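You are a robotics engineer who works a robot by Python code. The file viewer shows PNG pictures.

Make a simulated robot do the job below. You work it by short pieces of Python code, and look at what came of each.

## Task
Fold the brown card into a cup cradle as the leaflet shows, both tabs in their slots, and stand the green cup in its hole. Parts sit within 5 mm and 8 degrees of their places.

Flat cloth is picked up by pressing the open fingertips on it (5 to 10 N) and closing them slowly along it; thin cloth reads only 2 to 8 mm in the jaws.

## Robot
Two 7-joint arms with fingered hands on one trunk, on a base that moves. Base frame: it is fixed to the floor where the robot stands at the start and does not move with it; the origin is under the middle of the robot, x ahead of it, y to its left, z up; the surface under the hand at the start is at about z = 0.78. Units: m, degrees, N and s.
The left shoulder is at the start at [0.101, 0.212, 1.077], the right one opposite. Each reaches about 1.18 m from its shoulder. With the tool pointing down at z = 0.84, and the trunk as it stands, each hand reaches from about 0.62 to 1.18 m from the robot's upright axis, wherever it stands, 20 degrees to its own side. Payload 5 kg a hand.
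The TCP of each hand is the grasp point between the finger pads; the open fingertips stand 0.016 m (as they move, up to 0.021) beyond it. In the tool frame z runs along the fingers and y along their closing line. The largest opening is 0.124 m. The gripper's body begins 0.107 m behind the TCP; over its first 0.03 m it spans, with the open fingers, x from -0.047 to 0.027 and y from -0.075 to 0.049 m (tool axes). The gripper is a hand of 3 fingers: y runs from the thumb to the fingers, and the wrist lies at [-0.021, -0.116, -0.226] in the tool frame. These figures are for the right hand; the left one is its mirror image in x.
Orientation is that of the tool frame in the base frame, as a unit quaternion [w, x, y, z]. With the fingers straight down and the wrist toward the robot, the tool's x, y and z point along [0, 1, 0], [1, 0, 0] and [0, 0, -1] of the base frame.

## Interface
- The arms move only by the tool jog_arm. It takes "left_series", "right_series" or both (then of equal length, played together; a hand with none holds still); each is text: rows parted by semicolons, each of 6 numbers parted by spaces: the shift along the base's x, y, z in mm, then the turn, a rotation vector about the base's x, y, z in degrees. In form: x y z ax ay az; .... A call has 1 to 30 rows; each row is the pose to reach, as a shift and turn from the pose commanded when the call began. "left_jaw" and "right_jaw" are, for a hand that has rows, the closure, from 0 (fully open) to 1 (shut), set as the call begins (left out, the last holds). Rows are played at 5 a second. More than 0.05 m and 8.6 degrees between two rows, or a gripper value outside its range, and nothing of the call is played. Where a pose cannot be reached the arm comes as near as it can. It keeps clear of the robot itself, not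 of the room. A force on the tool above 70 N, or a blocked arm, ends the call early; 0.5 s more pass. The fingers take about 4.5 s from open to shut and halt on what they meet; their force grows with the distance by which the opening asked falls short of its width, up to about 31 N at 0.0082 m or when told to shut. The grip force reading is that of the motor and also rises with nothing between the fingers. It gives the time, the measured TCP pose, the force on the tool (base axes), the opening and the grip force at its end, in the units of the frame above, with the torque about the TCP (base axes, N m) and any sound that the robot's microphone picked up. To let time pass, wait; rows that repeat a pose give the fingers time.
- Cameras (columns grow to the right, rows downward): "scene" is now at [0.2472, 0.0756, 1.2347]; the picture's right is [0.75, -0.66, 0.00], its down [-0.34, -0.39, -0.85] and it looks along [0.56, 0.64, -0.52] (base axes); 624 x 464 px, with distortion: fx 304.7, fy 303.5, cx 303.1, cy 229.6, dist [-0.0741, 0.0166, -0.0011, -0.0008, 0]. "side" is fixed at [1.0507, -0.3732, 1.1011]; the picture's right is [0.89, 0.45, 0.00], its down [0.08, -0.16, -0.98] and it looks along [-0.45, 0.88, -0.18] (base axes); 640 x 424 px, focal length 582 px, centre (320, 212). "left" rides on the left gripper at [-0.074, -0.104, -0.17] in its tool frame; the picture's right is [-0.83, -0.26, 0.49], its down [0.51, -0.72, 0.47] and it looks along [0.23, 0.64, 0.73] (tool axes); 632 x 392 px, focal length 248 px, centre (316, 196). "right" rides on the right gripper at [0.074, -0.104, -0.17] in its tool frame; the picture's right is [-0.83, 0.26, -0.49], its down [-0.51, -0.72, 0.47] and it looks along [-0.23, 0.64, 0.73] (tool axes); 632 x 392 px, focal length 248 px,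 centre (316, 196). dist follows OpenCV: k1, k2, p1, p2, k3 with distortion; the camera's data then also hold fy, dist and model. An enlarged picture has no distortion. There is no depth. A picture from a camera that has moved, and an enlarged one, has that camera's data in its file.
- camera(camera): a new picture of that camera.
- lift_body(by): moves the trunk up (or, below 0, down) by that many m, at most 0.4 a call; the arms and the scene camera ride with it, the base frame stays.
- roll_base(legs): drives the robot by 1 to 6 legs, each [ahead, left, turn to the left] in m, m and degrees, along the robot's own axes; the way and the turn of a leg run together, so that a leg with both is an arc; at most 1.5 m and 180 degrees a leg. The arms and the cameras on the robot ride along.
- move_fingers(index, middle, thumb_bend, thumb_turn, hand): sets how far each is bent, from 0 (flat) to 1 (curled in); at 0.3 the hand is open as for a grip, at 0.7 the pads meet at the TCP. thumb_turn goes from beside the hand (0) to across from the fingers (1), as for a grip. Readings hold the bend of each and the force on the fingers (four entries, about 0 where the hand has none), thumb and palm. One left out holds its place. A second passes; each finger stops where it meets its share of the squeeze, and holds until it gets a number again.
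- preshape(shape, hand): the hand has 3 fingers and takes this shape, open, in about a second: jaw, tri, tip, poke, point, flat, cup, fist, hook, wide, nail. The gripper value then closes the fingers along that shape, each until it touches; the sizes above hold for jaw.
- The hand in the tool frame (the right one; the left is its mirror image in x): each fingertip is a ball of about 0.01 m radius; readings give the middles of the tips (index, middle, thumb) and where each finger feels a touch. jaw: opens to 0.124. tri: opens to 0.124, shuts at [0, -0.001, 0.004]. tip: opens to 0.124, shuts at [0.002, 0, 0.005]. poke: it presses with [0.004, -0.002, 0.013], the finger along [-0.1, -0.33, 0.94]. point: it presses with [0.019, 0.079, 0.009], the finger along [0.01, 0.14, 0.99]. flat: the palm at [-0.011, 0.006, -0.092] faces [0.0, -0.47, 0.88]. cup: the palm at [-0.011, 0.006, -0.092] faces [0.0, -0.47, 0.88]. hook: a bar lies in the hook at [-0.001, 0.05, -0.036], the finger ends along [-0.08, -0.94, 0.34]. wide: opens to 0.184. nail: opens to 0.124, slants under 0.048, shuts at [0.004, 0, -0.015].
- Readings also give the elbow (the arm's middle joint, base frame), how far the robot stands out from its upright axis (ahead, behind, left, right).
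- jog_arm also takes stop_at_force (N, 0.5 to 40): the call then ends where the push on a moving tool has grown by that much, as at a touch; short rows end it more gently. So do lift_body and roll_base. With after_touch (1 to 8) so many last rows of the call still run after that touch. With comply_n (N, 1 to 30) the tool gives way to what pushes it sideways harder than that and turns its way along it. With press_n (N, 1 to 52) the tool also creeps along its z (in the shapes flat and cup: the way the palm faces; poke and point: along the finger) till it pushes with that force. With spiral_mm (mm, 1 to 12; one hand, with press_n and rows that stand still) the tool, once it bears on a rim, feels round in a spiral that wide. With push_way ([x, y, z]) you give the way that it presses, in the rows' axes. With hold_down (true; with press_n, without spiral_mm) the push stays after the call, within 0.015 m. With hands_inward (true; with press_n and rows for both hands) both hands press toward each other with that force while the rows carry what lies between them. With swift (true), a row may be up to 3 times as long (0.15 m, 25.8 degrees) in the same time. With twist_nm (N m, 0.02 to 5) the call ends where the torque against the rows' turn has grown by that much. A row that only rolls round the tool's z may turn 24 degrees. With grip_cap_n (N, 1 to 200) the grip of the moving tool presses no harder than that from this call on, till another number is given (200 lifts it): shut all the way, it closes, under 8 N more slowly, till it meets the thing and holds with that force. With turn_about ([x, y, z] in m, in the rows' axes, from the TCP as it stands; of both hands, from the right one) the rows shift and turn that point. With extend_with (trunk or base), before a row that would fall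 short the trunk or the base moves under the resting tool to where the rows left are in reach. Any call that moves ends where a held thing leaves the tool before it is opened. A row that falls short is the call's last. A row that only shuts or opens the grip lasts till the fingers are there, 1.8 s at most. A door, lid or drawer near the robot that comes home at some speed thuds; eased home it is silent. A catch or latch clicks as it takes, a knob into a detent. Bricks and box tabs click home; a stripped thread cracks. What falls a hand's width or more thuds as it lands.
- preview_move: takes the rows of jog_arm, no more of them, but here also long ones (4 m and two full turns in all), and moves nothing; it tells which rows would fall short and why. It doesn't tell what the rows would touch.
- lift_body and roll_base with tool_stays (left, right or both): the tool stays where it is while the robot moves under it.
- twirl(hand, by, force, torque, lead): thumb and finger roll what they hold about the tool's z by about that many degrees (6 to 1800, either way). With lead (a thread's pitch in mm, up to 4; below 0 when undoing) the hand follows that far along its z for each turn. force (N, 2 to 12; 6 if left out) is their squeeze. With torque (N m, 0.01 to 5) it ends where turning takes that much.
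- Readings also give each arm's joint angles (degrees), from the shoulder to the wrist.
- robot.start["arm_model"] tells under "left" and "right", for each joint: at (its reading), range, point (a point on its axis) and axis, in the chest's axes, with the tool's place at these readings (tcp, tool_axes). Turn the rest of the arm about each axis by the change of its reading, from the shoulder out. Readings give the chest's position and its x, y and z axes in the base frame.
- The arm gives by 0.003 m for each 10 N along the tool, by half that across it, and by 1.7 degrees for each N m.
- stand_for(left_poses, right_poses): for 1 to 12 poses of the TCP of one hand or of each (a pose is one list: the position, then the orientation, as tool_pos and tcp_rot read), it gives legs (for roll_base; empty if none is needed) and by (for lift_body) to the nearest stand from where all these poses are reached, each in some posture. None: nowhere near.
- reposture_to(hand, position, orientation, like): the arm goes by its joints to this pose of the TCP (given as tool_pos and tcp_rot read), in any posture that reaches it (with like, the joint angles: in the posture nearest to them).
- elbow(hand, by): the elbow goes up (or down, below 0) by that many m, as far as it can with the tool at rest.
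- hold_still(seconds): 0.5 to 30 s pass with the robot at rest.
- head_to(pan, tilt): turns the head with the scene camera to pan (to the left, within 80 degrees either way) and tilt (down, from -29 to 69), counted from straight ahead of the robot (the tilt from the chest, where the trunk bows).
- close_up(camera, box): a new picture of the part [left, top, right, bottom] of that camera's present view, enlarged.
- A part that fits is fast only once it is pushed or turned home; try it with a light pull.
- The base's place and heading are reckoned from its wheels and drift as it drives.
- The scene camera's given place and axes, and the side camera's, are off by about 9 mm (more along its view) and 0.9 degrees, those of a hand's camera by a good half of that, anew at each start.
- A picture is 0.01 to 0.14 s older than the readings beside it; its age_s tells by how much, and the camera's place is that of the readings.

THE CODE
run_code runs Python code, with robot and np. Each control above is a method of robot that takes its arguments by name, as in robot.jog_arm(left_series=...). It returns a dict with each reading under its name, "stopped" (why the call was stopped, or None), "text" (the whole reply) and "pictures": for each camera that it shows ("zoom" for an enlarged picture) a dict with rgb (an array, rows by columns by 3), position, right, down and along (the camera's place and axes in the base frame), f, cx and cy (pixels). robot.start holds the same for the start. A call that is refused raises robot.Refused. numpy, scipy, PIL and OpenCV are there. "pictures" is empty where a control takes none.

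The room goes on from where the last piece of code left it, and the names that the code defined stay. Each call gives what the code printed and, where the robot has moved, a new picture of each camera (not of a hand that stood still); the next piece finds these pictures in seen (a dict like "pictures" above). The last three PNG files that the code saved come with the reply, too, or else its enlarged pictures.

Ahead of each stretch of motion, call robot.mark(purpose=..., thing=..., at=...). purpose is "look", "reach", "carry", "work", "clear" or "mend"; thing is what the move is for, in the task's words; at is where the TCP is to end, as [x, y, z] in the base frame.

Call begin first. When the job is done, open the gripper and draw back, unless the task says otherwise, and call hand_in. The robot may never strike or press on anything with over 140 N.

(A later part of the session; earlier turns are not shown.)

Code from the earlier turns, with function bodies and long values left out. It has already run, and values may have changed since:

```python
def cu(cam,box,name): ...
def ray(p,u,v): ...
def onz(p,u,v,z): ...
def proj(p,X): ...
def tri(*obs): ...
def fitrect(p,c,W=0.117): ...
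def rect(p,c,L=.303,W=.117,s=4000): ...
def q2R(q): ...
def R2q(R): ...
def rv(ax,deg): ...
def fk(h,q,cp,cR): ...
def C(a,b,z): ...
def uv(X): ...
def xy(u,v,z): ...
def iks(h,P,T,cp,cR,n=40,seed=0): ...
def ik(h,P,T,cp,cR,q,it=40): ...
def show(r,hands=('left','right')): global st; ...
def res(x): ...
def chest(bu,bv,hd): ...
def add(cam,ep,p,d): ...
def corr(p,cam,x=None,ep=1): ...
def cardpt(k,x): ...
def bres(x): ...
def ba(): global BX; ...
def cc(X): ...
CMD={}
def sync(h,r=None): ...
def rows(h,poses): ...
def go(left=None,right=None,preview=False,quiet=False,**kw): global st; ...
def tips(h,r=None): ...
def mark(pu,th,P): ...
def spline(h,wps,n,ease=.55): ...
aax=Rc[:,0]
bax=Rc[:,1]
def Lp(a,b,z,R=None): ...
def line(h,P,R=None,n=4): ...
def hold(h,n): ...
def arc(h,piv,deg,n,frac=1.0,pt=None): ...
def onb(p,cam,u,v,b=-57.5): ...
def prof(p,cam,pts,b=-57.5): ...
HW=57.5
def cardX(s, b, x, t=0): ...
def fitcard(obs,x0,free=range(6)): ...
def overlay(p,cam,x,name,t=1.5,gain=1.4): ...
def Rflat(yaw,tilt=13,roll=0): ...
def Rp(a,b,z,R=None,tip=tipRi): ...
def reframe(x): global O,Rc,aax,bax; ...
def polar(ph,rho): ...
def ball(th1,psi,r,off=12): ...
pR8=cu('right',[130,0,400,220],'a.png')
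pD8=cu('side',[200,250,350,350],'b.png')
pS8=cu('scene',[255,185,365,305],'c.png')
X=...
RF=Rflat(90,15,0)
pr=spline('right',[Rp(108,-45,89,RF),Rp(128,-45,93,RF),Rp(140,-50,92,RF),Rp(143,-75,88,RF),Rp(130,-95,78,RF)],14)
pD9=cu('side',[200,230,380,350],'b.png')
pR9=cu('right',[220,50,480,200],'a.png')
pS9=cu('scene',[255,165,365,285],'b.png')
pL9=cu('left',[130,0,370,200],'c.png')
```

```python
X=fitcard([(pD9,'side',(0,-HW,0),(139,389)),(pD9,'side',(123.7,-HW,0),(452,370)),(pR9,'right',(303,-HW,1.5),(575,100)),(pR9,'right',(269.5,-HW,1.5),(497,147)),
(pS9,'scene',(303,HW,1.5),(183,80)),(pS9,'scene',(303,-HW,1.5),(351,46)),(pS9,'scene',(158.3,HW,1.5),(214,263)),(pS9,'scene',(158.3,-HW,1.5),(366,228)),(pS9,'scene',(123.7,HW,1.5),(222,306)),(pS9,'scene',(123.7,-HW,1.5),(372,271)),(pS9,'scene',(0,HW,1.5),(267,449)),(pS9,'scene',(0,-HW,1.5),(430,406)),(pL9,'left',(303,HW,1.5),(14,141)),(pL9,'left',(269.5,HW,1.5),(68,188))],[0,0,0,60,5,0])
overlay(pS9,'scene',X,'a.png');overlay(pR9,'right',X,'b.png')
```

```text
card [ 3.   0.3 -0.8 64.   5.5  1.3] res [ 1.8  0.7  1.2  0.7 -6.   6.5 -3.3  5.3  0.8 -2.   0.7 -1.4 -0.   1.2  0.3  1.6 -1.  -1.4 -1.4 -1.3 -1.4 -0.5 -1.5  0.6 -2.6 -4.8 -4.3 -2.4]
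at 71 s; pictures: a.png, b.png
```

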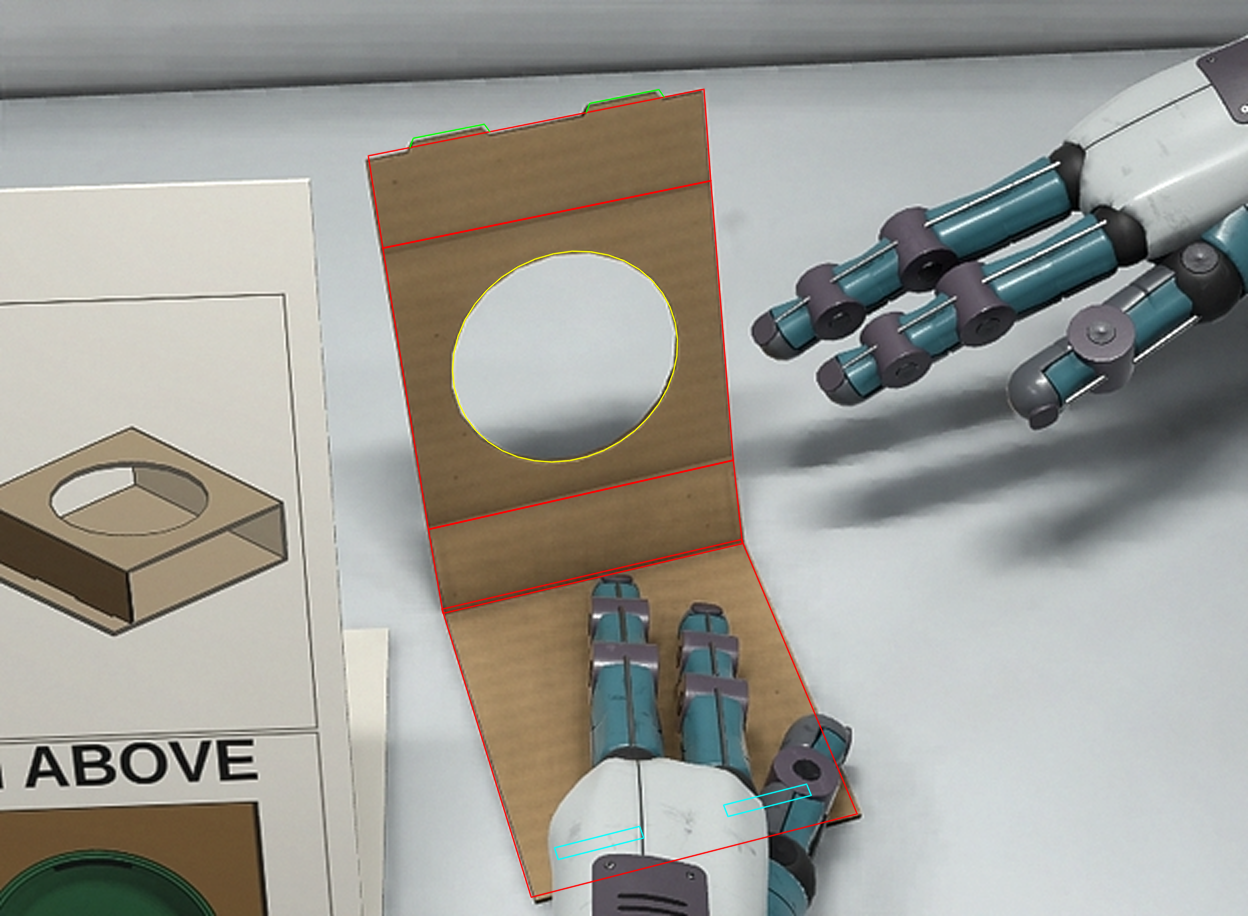

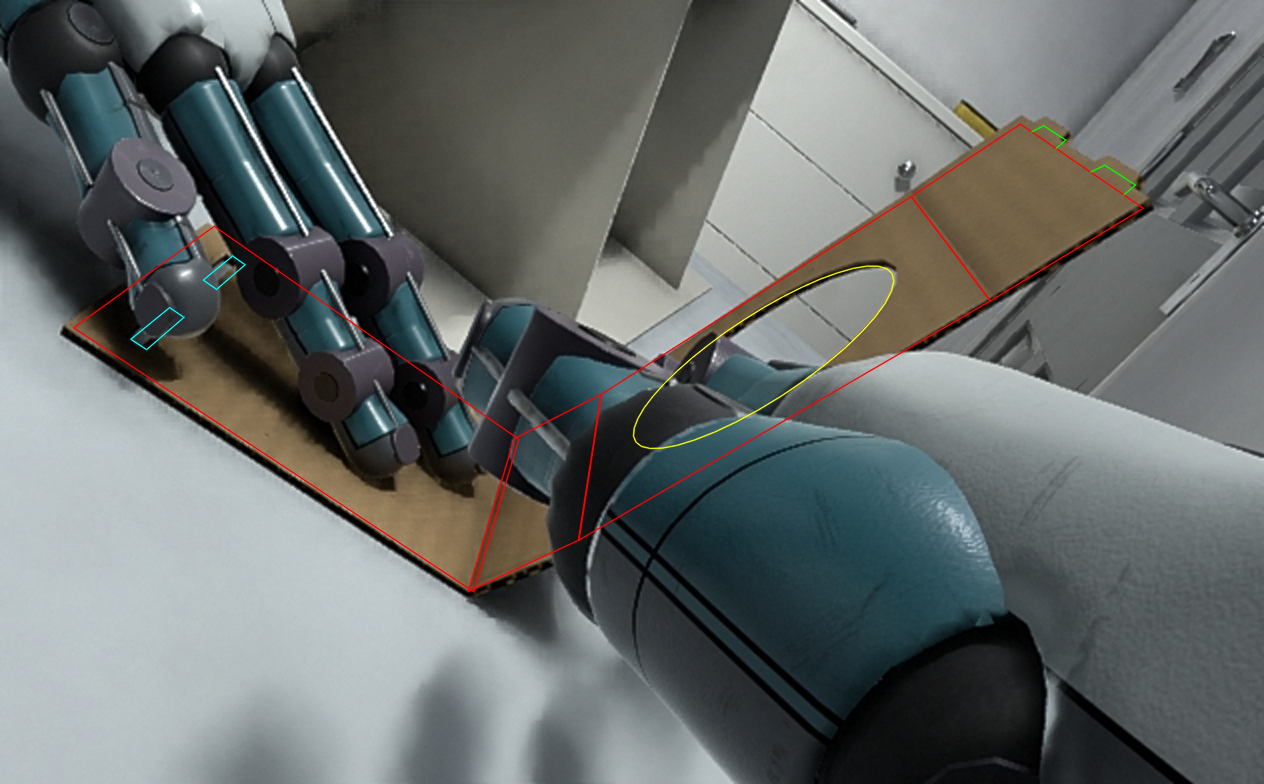

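```python
P0,RLh=CMD['left'];up=np.array([0,0,.001]);sh=-aax*.040+bax*.008
pl=spline('left',[(P0+up*19,RLh),(P0+sh*.5+up*24,RLh),(P0+sh+up*19,RLh),(P0+sh+up*2,RLh)],14,.2)
def ballw(th,rho,off=12):
    t=np.radians(th);return 124.5+rho*np.cos(t)+off*np.sin(t),1+rho*np.sin(t)-off*np.cos(t)
pr=spline('right',[Rp(160,-92,42,RF),Rp(166,-65,33,RF),Rp(164,-28,33,RF)],14)
mark('reach','brown card',pr[-1][0])
go(left=pl,right=pr)
print([cc(t) for t in tips('right')],[cc(t) for t in tips('left')])
pS9=cu('scene',[255,165,365,285],'b.png');pR9=cu('right',[130,0,400,220],'a.png')
```

```text
stopped: None t 74.4
left pos [0.5177, 0.2903, 0.7326] F [-2.7, -0.4, 6.4] T [0.23, -0.75, 0.02] open 0.0 gf 0.1 ff [2.7, 3.8, 0.1, 0.1, 0.0, 0.0] bend [0.0, 0.0, 0.32, 0.0]
   q [44.9, 26.8, -76.6, 115.1, -17.6, -82.8, 71.7] elbow uv [0.311 0.506 0.924] tips [[-0.016, 0.1211, -0.0331], [0.0149, 0.1334, -0.0278], [-0.0525, 0.069, -0.0585]]
   left_touch [[-0.0168, 0.1193, -0.0253], [0.0152, 0.1324, -0.0198], None]
right pos [0.8033, 0.2905, 0.7527] F [-0.1, 0.7, 1.5] T [0.0, -0.02, 0.0] open 0.0 gf 0.1 ff [0.1, 0.0, 0.0, 0.0, 0.1, 0.0] bend [0.0, 0.0, 0.7, 0.0]
   q [72.3, 26.5, -58.8, 44.0, 111.5, -80.2, -101.1] elbow uv [ 0.493 -0.28   1.068] tips [[0.016, 0.1189, -0.031], [-0.0144, 0.1314, -0.0241], [0.0509, 0.0685, -0.0589]]
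[array([163.571 , -28.9979,  33.0734]), array([194.0004, -15.1952,  29.6737]), array([128.552 , -84.807 ,  47.0586])] [array([ 48.0411, -20.6584,  10.7974]), array([69.981 ,  4.8903, 11.1031]), array([-17.1604, -39.2795,  20.4843])]
at 75 s; pictures: scene, right, left, side, b.png, a.png
```

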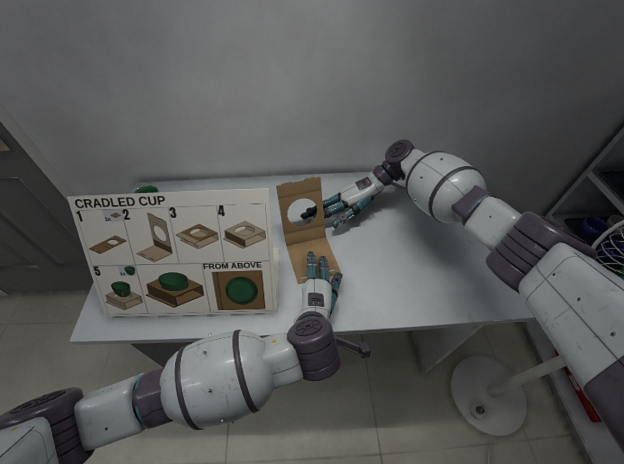

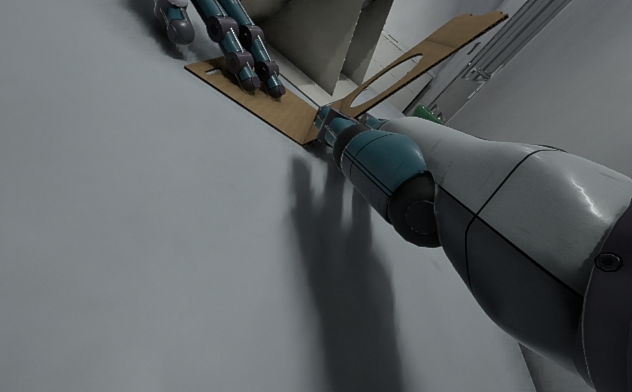

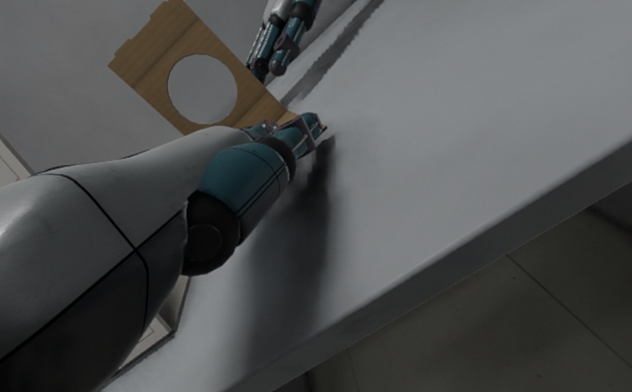

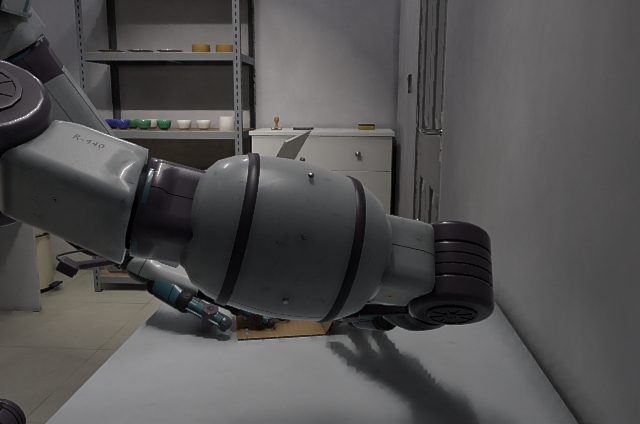

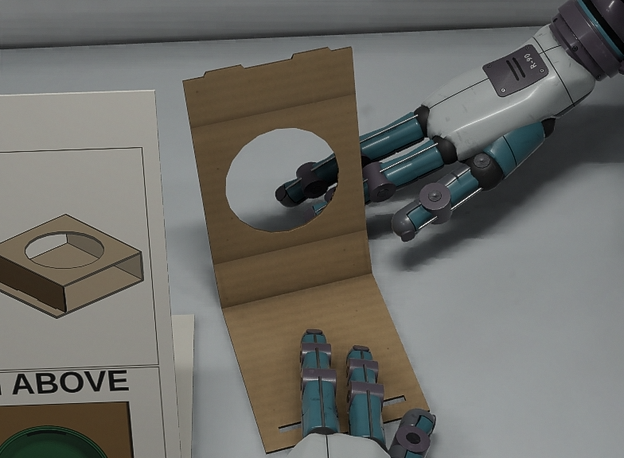

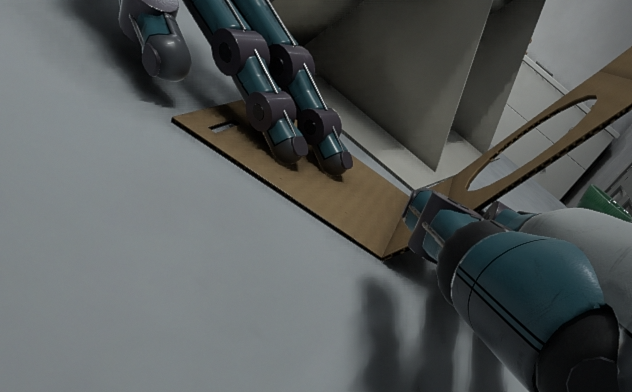

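```python
pr=[]
for t in np.arange(1,17)/16:
    t=.6*t+.4*(.5-.5*np.cos(np.pi*t))
    a,z=ballw(56+90*t,48-14*t);pr.append(Rp(a,-28,z,RF))
pl=line('left',CMD['left'][0]-up*3,n=2);pl+=[pl[-1]]*14
mark('work','brown card',pr[-1][0])
go(left=pl,right=pr)
print([cc(t) for t in tips('right')])
pR9=cu('right',[130,0,400,220],'a.png');pD9=cu('side',[200,250,350,350],'b.png')
```

```text
stopped: None t 78.3
left pos [0.5207, 0.2915, 0.7327] F [2.1, 1.1, 12.1] T [0.39, -1.26, 0.01] open 0.0 gf 0.0 ff [5.5, 6.9, 0.1, 0.1, 0.0, 0.0] bend [0.0, 0.0, 0.32, 0.0]
   q [44.7, 26.8, -76.9, 114.8, -19.2, -82.3, 72.2] elbow uv [0.305 0.509 0.924] tips [[-0.0167, 0.1189, -0.0296], [0.0149, 0.1307, -0.0239], [-0.0525, 0.069, -0.0585]]
   left_touch [[-0.0168, 0.1172, -0.0229], [0.0144, 0.1286, -0.0169], None]
right pos [0.7534, 0.2558, 0.7504] F [0.5, 1.4, 0.0] T [-0.01, 0.13, -0.17] open 0.1187 gf 0.0 ff [1.3, 0.0, 0.1, 0.0, 0.0, 0.0] bend [0.0, 0.0, 0.7, 0.0]
   q [66.0, 35.1, -58.3, 60.7, 112.1, -75.7, -95.4] elbow uv [ 0.447 -0.345  1.057] tips [[0.016, 0.1189, -0.031], [-0.0144, 0.1314, -0.0241], [0.0509, 0.0685, -0.0589]]
   right_touch [[0.0206, 0.1169, -0.0257], None, None]
[array([103.6498, -27.651 ,  31.3612]), array([134.1492, -14.0121,  27.9283]), array([ 68.3464, -83.3211,  45.1849])]
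at 78 s; pictures: scene, right, left, side, a.png, b.png
```

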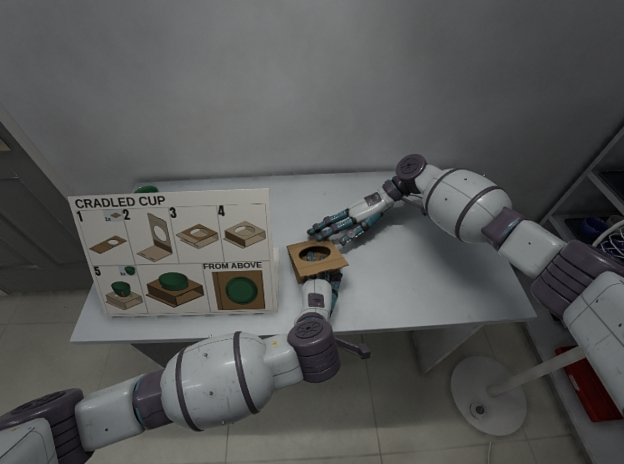

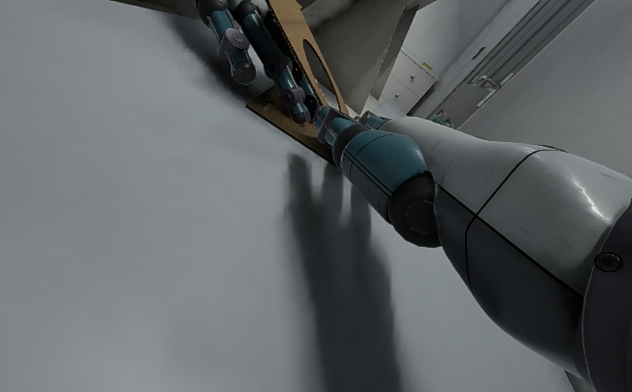

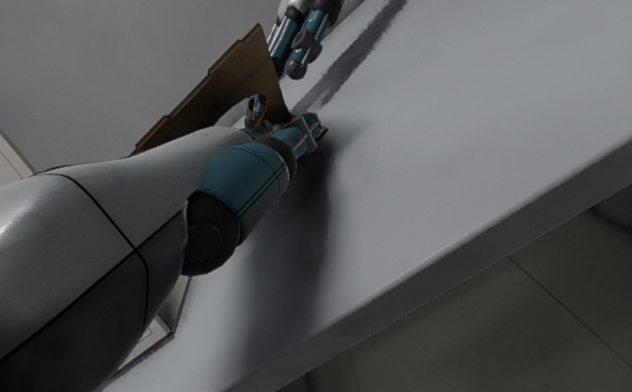

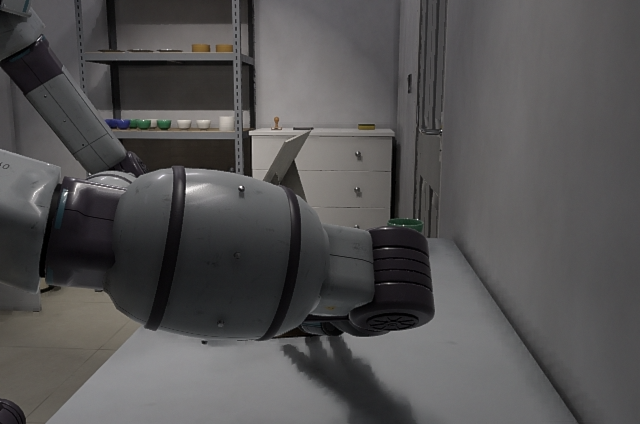

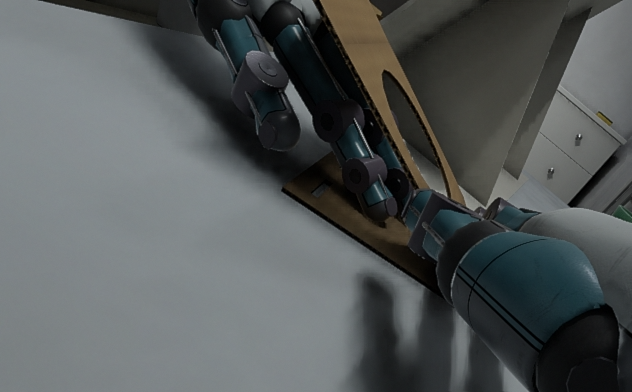

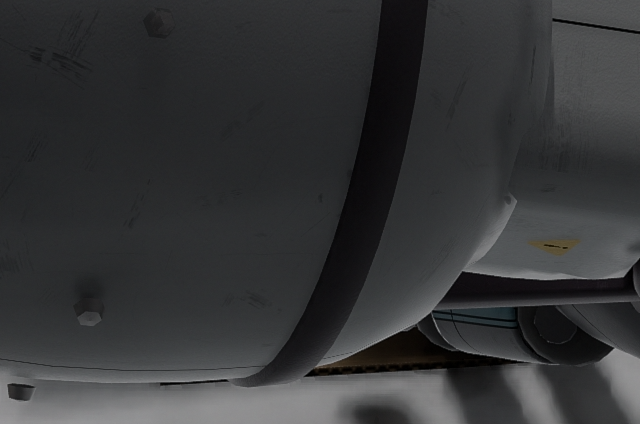

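```python
prof(pR9,'right',[(282,189),(440,294),(415,185),(316,0)])
pr=[]
for t in np.arange(1,15)/14:
    a,z=ballw(146-84*t,34+12*t);pr.append(Rp(a,-28,z,RF))
pr+=[Rp(160,-36,34,RF),Rp(162,-52,33,RF),Rp(161,-70,33,RF),Rp(156,-86,33,RF),Rp(148,-96,33,RF)]
mark('clear','brown card',pr[-1][0])
go(right=pr)
pR9=cu('right',[170,0,480,200],'a.png');pS9=cu('scene',[255,165,365,285],'b.png');pL9=cu('left',[70,0,370,200],'c.png')
```

```text
pts [[0.3, 2.7], [102.4, 2.0], [56.5, 44.6], [-18.7, 82.9]]
len [102.1  62.6  84.4] ang [ -0.4 137.1 153. ]
stopped: None t 82.7
right pos [0.8304, 0.2269, 0.7526] F [-0.3, 0.2, 0.9] T [0.04, -0.02, -0.01] open 0.1187 gf 0.1 ff [0.0, 0.0, 0.1, 0.0, 0.1, 0.0] bend [0.0, 0.0, 0.7, 0.0]
   q [72.6, 28.8, -57.1, 39.4, 111.8, -84.8, -106.2] elbow uv [ 0.493 -0.299  1.08 ] tips [[0.0158, 0.1175, -0.0305], [-0.0144, 0.1314, -0.0241], [0.0509, 0.0685, -0.0589]]
at 83 s; pictures: scene, right, side, a.png, b.png, c.png
```

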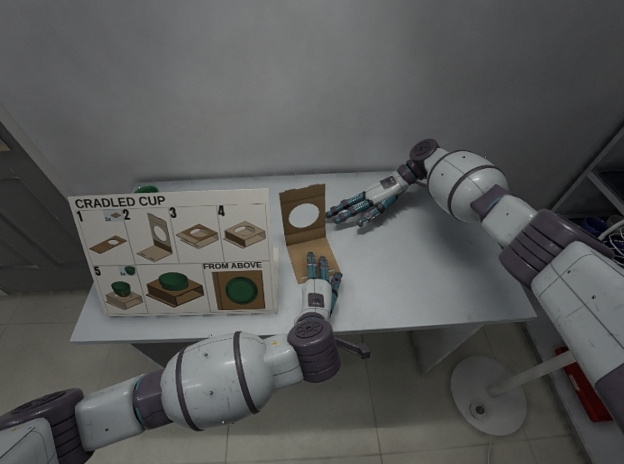

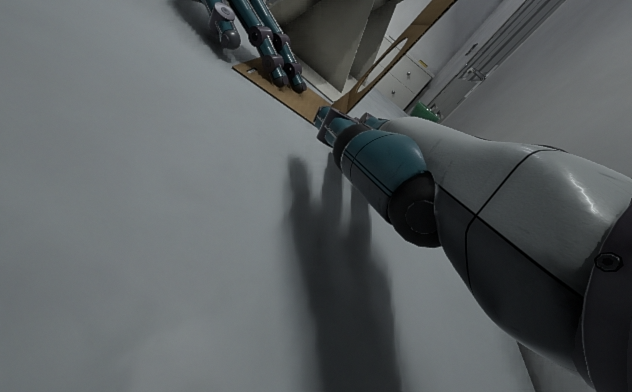

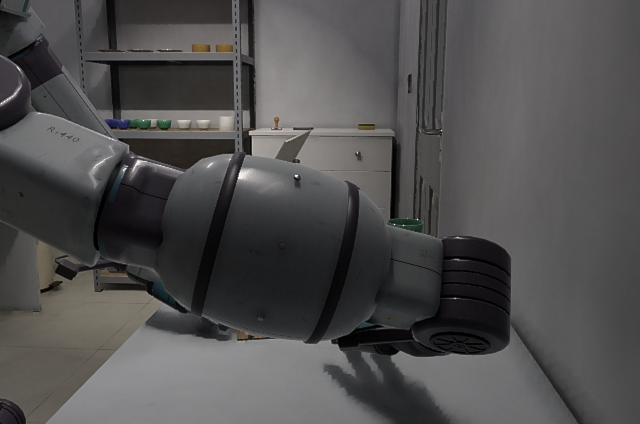

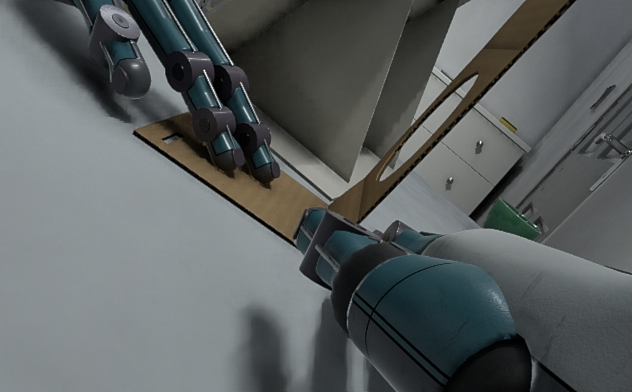

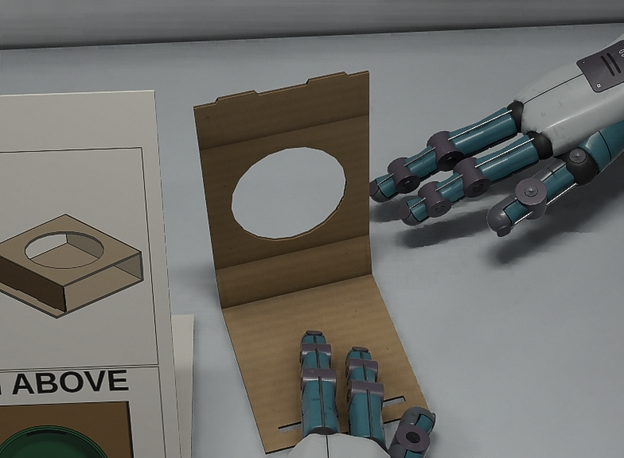

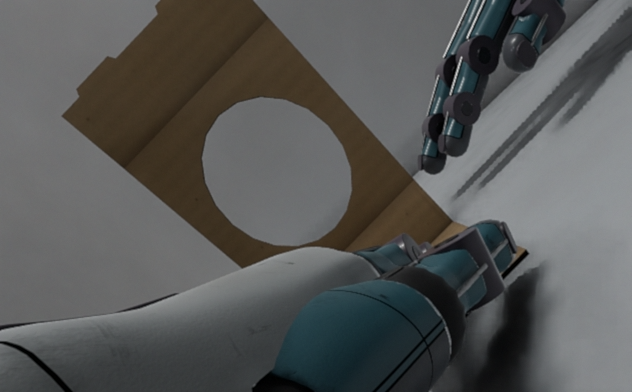

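```python
X=fitcard([(pR9,'right',(0,-HW,0),(133,132)),
(pS9,'scene',(303,HW,1.5),(193.5,108)),(pS9,'scene',(303,-HW,1.5),(369.5,73)),(pS9,'scene',(158.3,HW,1.5),(216,269.5)),(pS9,'scene',(158.3,-HW,1.5),(370,234.5)),(pS9,'scene',(123.7,HW,1.5),(222,308)),(pS9,'scene',(123.7,-HW,1.5),(371,273)),(pS9,'scene',(0,HW,1.5),(265.5,452)),(pL9,'left',(303,HW,1.5),(62,116)),(pL9,'left',(269.5,HW,1.5),(124,167)),(pL9,'left',(269.5,-HW,1.5),(267,19)),(pL9,'left',(158.3,-HW,1.5),(411,178)),(pL9,'left',(123.7,-HW,1.5),(453,222)),(pL9,'left',(0,-HW,1.5),(526,248))],[0,0,0,75,5,0])
X=reframe(X)
for nm,q in dict(top=(.718,.157,1.05),footb=(.747,.145,.78),footf=(.56,.15,.78)).items(): print(nm,cc(xy(*q)))
print(cc(CMD['left'][0]),np.degrees(np.arctan2(aax[1],aax[0])))
```

```text
card [-0.9  0.9 -0.4 72.8  9.1  1.7] res [-1.  -1.2  1.7  0.8  0.3 -0.4 -0.   3.1 -0.6  2.3 -0.5  1.1  0.1  0.3  1.7  1.8  0.8 -0.8  0.3  1.1  0.7 -1.   5.3  5.1 -5.3 -4.  -6.  -4. ]
top [ 95.1948  91.8922 270.    ]
footb [120.7957  73.7374   0.    ]
footf [-60.3987 120.2409   0.    ]
[-50.6907  31.5397 -55.4032] 35.86265085638383
at 83 s; pictures: none, as the robot has not moved
```

```python
RS=Rflat(90,15,-5)
pl=spline('left',[(C(-50,24,10),Rflat(-13,11,3)),(C(-25,0,150),Rflat(-4,9,0)),(C(75,-10,212),Rflat(0,8,0))],20)
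pr=spline('right',[Rp(95,-97,30,Rflat(90,15,-3)),Rp(81,-85,27,RS),Rp(80,-48,22,RS),Rp(80.5,-42,14,RS)],16,.3)+[Rp(80.5,-42,z,Rflat(90,15-k*.5,-5)) for k,z in enumerate((9,4,0,-3),1)]
mark('reach','brown card',pl[-1][0])
go(left=pl,right=pr)
st=robot.preshape(shape='jaw',hand='left')
print([cc(t) for t in tips('right')],[cc(t) for t in tips('left')],st['right_finger forces'],st['left_fingertips'])
pR9=cu('right',[170,0,480,200],'a.png');pS9=cu('scene',[255,185,365,295],'b.png')
```

```text
stopped: None t 87.3
left pos [0.6424, 0.3312, 0.9936] F [-0.5, 0.8, 0.2] T [-0.01, 0.02, -0.02] open 0.0002 gf 0.1 ff [0.1, 0.0, 0.0, 0.0, 0.0, 0.0] bend [0.0, 0.0, 0.32, 0.0]
   q [60.9, 12.7, -55.7, 115.8, -0.1, -110.4, 63.6] elbow uv [0.44  0.407 0.981] tips [[-0.0167, 0.1189, -0.0296], [0.0149, 0.1307, -0.0239], [-0.0525, 0.069, -0.0585]]
right pos [0.7463, 0.2312, 0.7279] F [1.2, -1.1, 11.8] T [1.17, 0.89, -0.06] open 0.0001 gf 0.0 ff [3.8, 7.9, 0.0, 0.1, 0.0, 0.0] bend [0.0, 0.0, 0.7, 0.0]
   q [62.1, 38.5, -57.5, 64.6, 113.3, -71.0, -100.6] elbow uv [ 0.418 -0.372  1.043] tips [[0.0163, 0.1213, -0.033], [-0.015, 0.1325, -0.0262], [0.0509, 0.0685, -0.0589]]
   right_touch [[0.0159, 0.1191, -0.0256], [-0.0149, 0.1321, -0.0201], None]
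[array([ 80.6237, -42.6203,  10.9131]), array([110.8897, -29.8193,  11.3766]), array([ 44.2444, -99.3928,  19.3755])] [array([145.3378, -17.3095, 219.7816]), array([149.5164,   7.1779, 220.135 ]), array([ 11.3064, -19.8512, 197.8697])] [8.9, 3.9, 0.0, 0.0, 0.0, 0.1] [[-0.008, 0.0718, 0.0041], [0.0165, 0.0759, 0.0045], [-0.011, -0.064, 0.0047]]
at 88 s; pictures: scene, right, left, side, a.png, b.png
```

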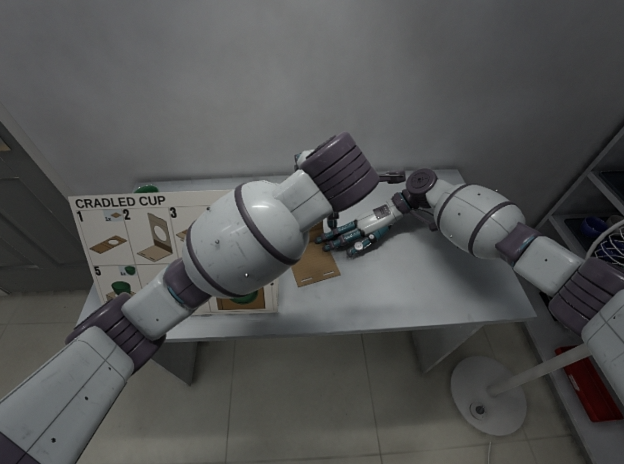

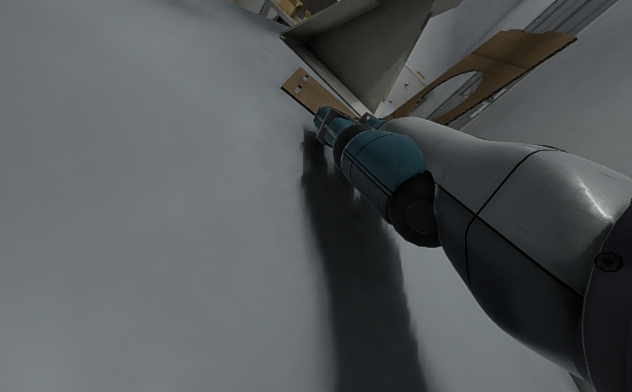

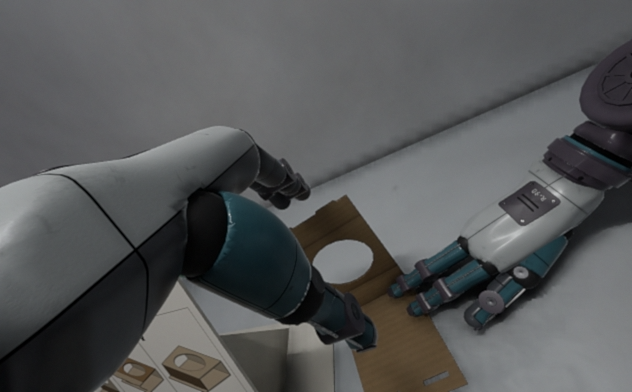

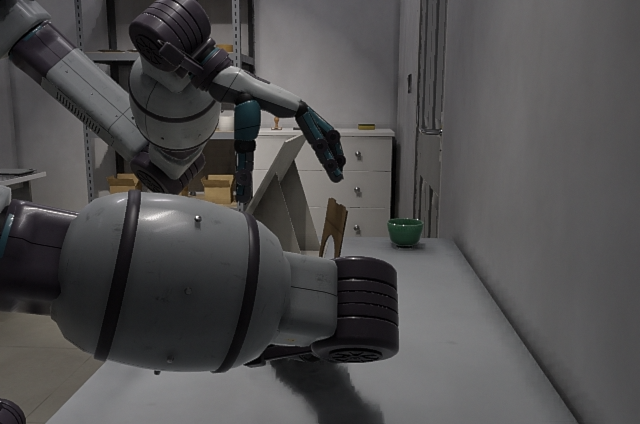

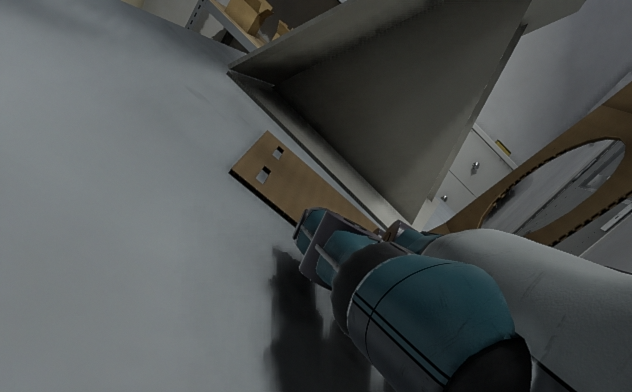

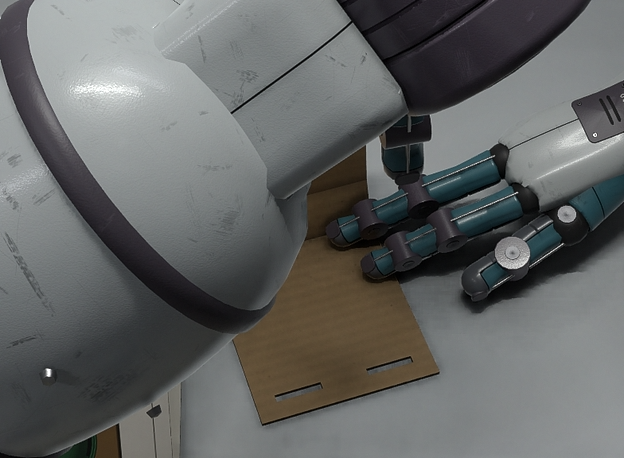

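```python
fL=np.array([.004,.0715,.0045]);tL=np.array([0,-.071,.002])
def Lf(a,b,z,R,tip=None):
    tip=fL if tip is None else tip
    return (C(a,b,z)-R@tip,R)
pl=spline('left',[Lf(169,-14,196,Rflat(0,6,0)),Lf(167,-16,157,Rflat(0,4,0))],7)
mark('reach','brown card',pl[-1][0])
go(left=pl,quiet=True)
pl=[]
for t in np.arange(1,17)/16:
    psi=84+(150-84)*t;th1=min(93,75+(psi-84)*.85)
    a,z=ball(th1,psi,125-9*t,11.5);pl.append(Lf(a,-16,z,Rflat(0,4-2*t,0)))
mark('work','brown card',pl[-1][0])
r=go(left=pl);show(r,['right'])
print([cc(t) for t in tips('right')],[cc(t) for t in tips('left')])
pR9=cu('right',[220,0,450,160],'a.png');pL9=cu('left',[230,130,480,330],'b.png')
```

```text
stopped: None t 94.6
left pos [0.5532, 0.253, 0.887] F [0.8, -0.1, 0.3] T [0.03, -0.03, -0.01] open 0.1177 gf 0.0 ff [0.5, 0.4, 0.0, 0.0, 0.0, 0.0] bend [0.31, 0.3, 0.33, 0.97]
   q [50.2, 12.3, -63.6, 119.7, -5.5, -111.7, 70.9] elbow uv [0.367 0.399 0.925] tips [[-0.0092, 0.0708, 0.0044], [0.0156, 0.0718, 0.0051], [-0.0003, -0.072, 0.0017]]
   left_touch [[-0.0087, 0.0649, 0.0115], [0.016, 0.067, 0.0129], None]
stopped: None t 94.6
right pos [0.7468, 0.2329, 0.7291] F [-1.2, -0.3, 14.4] T [1.28, 0.96, 0.09] open 0.0001 gf 0.0 ff [9.0, 13.0, 0.0, 0.0, 0.1, 0.0] bend [0.0, 0.0, 0.7, 0.0]
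   q [62.2, 38.4, -57.2, 64.3, 113.8, -71.4, -101.2] elbow uv [ 0.416 -0.369  1.046] tips [[0.0155, 0.1183, -0.0296], [-0.0144, 0.1312, -0.0238], [0.0509, 0.0685, -0.0589]]
   right_touch [[0.0165, 0.1173, -0.024], [-0.0171, 0.1295, -0.0202], None]
[array([ 81.1411, -44.5503,   8.5996]), array([111.1114, -30.5711,   9.2479]), array([  44.5636, -100.4795,   19.8115])] [array([ 27.7235, -29.7169, 106.4716]), array([ 28.8087,  -4.9156, 105.9746]), array([-114.9895,  -20.5102,  101.3153])]
at 95 s; pictures: scene, right, left, side, a.png, b.png
```

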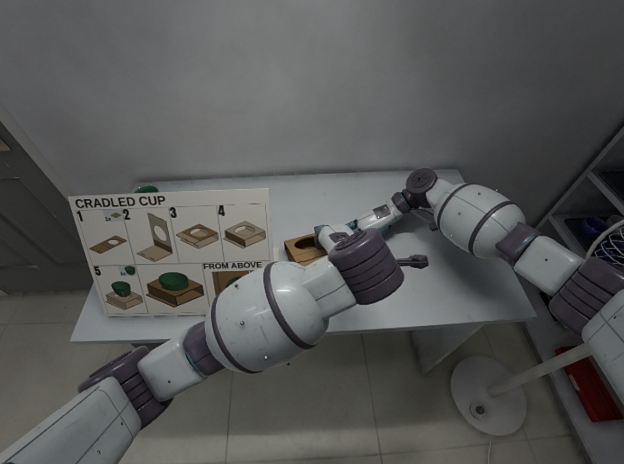

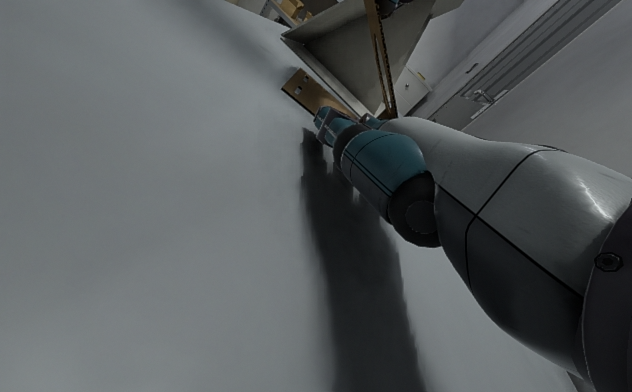

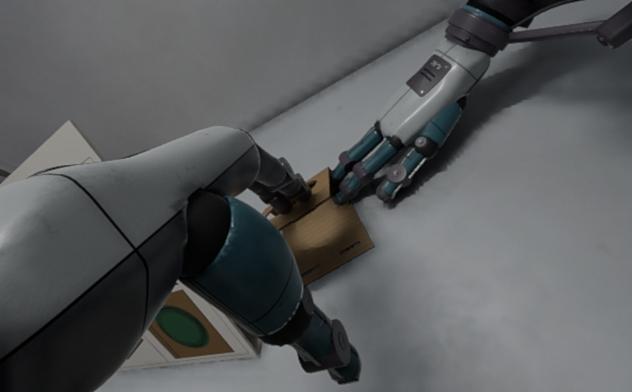

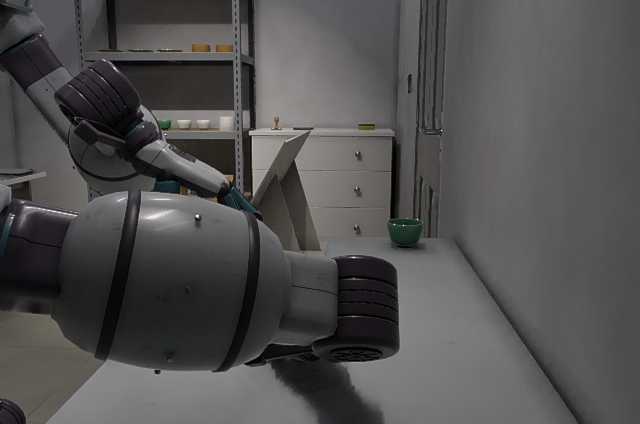

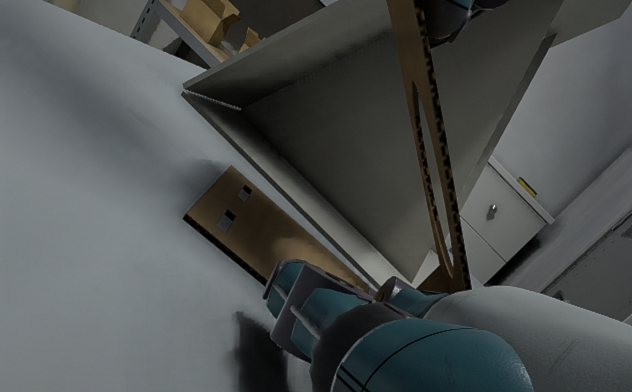

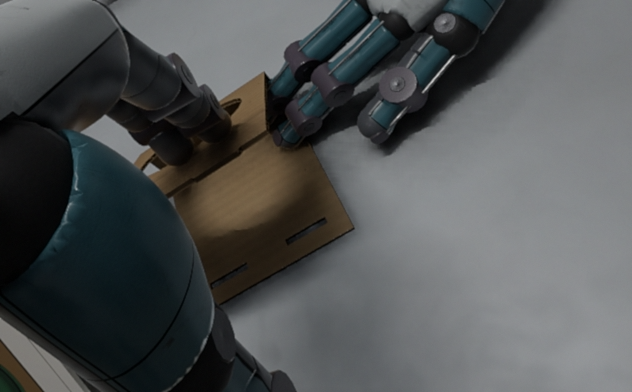

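```python
prof(pR9,'right',[(468,287),(420,10)])
prof(pL9,'left',[(354,229),(265.5,72)])
pl=[]
for t in np.arange(1,10)/9:
    a,z=ball(95,150+34*t,116-5*t,11.5);pl.append(Lf(a,-16,z,Rflat(0,2+2*t,0)))
mark('work','brown card',pl[-1][0])
r=go(left=pl);show(r,['right'])
print([cc(t) for t in tips('right')],[cc(t) for t in tips('left')])
pR9=cu('right',[220,0,450,160],'a.png');pL9=cu('left',[230,100,430,280],'b.png');pS9=cu('scene',[265,215,355,295],'c.png')
```

```text
pts [[95.8, 52.8], [19.9, 100.8]]
len [89.8] ang [147.7]
pts [[-16.3, 19.3], [82.2, 67.8]]
len [109.8] ang [26.2]
stopped: None t 97.1
left pos [0.538, 0.2417, 0.8203] F [0.4, -0.7, 1.4] T [0.05, -0.07, -0.06] open 0.1237 gf 0.1 ff [0.0, 1.1, 0.1, 0.0, 0.0, 0.1] bend [0.3, 0.3, 0.3, 0.97]
   q [45.9, 14.2, -67.9, 116.8, -11.0, -105.1, 74.8] elbow uv [0.338 0.411 0.905] tips [[-0.0081, 0.0713, 0.0046], [0.0156, 0.0718, 0.0051], [-0.0001, -0.0731, 0.0016]]
   left_touch [None, [0.0121, 0.0743, 0.0159], None]
stopped: None t 97.1
right pos [0.7469, 0.2327, 0.7291] F [-0.2, -1.1, 14.6] T [1.24, 1.02, 0.13] open 0.0001 gf 0.0 ff [10.0, 17.8, 0.0, 0.0, 0.0, 0.0] bend [0.0, 0.0, 0.7, 0.0]
   q [62.2, 38.4, -57.2, 64.3, 113.8, -71.5, -101.2] elbow uv [ 0.416 -0.369  1.043] tips [[0.0155, 0.1183, -0.0296], [-0.0144, 0.1312, -0.0238], [0.0509, 0.0685, -0.0589]]
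   right_touch [[0.0176, 0.1168, -0.0233], [-0.0166, 0.1298, -0.0187], None]
[array([ 81.105 , -44.771 ,   8.5996]), array([111.0753, -30.7918,   9.2479]), array([  44.5274, -100.7001,   19.8115])] [array([  9.2767, -28.9492,  41.762 ]), array([ 9.8878, -5.2506, 41.3269]), array([-134.8324,  -20.5126,   32.5005])]
at 97 s; pictures: scene, right, left, side, a.png, b.png, c.png
```

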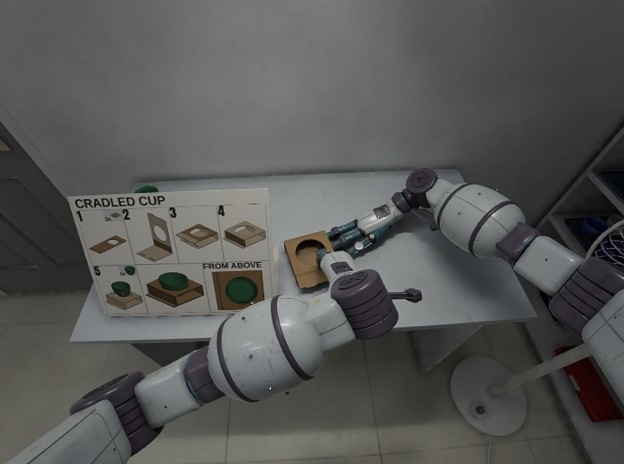

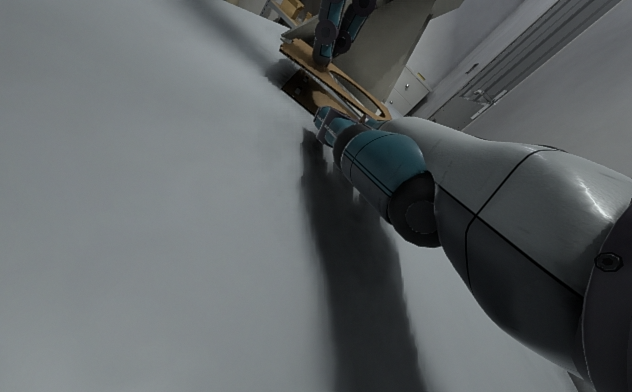

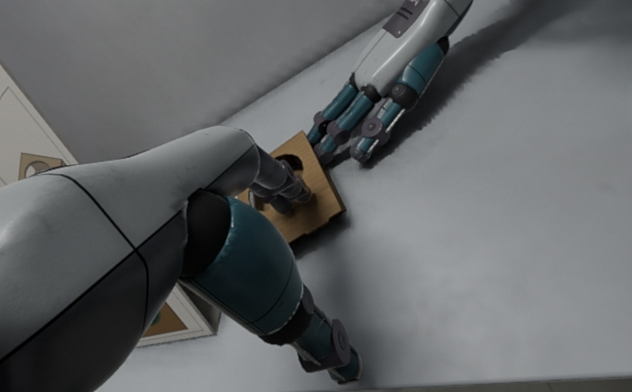

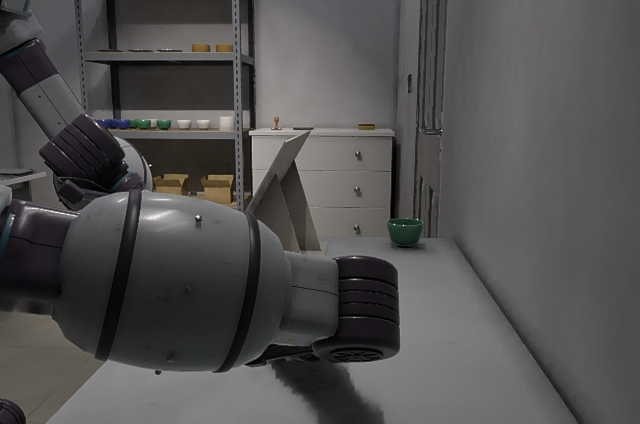

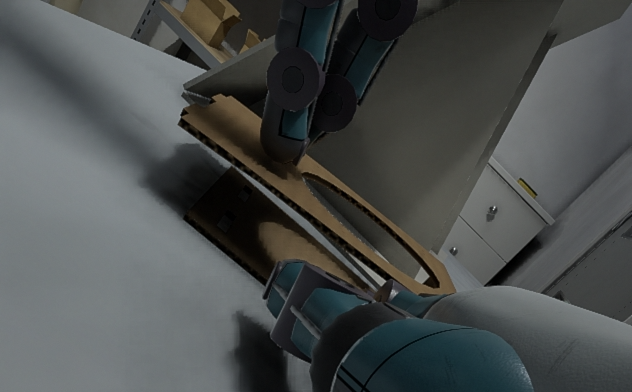

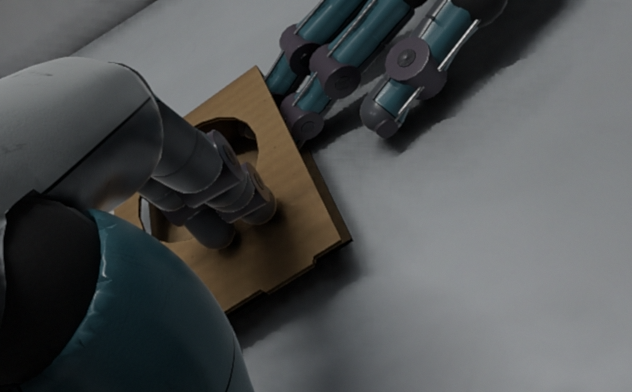

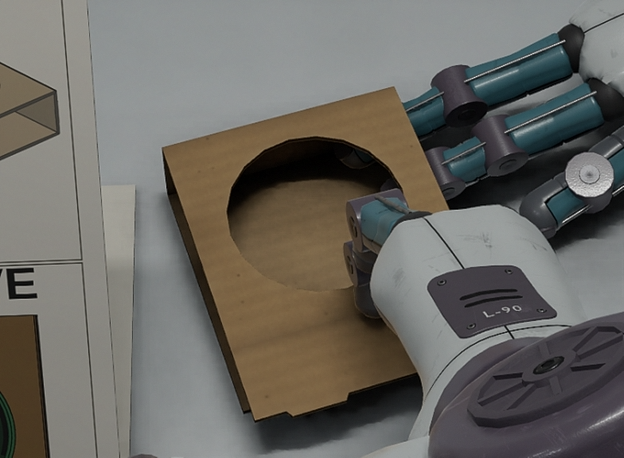

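```python
Xf=fitcard([(pR9,'right',(0,-HW,0),(184,217)),(pR9,'right',(303,-HW,0),(180,121)),(pS9,'scene',(158.3,HW,-1.5),(163,148)),(pS9,'scene',(158.3,-HW,-1.5),(394,87)),(pS9,'scene',(303,HW,-1.5),(254,418)),(pS9,'scene',(0,HW,1.5),(243,412)),(pL9,'left',(158.3,-HW,-1.5),(256,66)),(pL9,'left',(303,-HW,-1.5),(341,240)),(pL9,'left',(0,-HW,1.5),(352,238))],[0,0,0,95,90,0])
pl=[]
for t in np.arange(1,15)/14:
    psi=184-72*t;th1=min(94,74+(psi-115)*.6)
    a,z=ball(th1,psi,111+11*t,11.5);pl.append(Lf(a,-16,z,Rflat(0,4+3*t,0)))
pl+=[Lf(103,-18,168,Rflat(0,8,0)),Lf(113,-22,186,Rflat(0,9,0))]
mark('clear','brown card',pl[-1][0])
r=go(left=pl)
pR9=cu('right',[250,0,520,160],'a.png');pL9=cu('left',[230,130,480,392],'b.png');pD9=cu('side',[210,150,350,270],'c.png')
```

```text
card [-6.4  4.8  1.7 87.5 93.9  8.3] res [-2.5  1.8 -3.1  1.3  1.1 -1.   0.8 -0.7  3.7  0.7  2.8 -0.8  2.   3.2 -3.8 -3.  -3.6 -0.1]
stopped: None t 100.9
left pos [0.6263, 0.2985, 0.9616] F [-0.8, 0.4, -0.8] T [-0.01, 0.01, -0.02] open 0.1236 gf 0.0 ff [0.0, 0.0, 0.0, 0.1, 0.0, 0.0] bend [0.3, 0.3, 0.3, 0.97]
   q [58.3, 11.6, -59.8, 116.5, -4.4, -110.2, 66.6] elbow uv [0.43  0.395 0.963] tips [[-0.0081, 0.0713, 0.0046], [0.0149, 0.0702, 0.0051], [-0.0001, -0.0731, 0.0016]]
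at 101 s; pictures: scene, right, left, side, a.png, b.png, c.png
```

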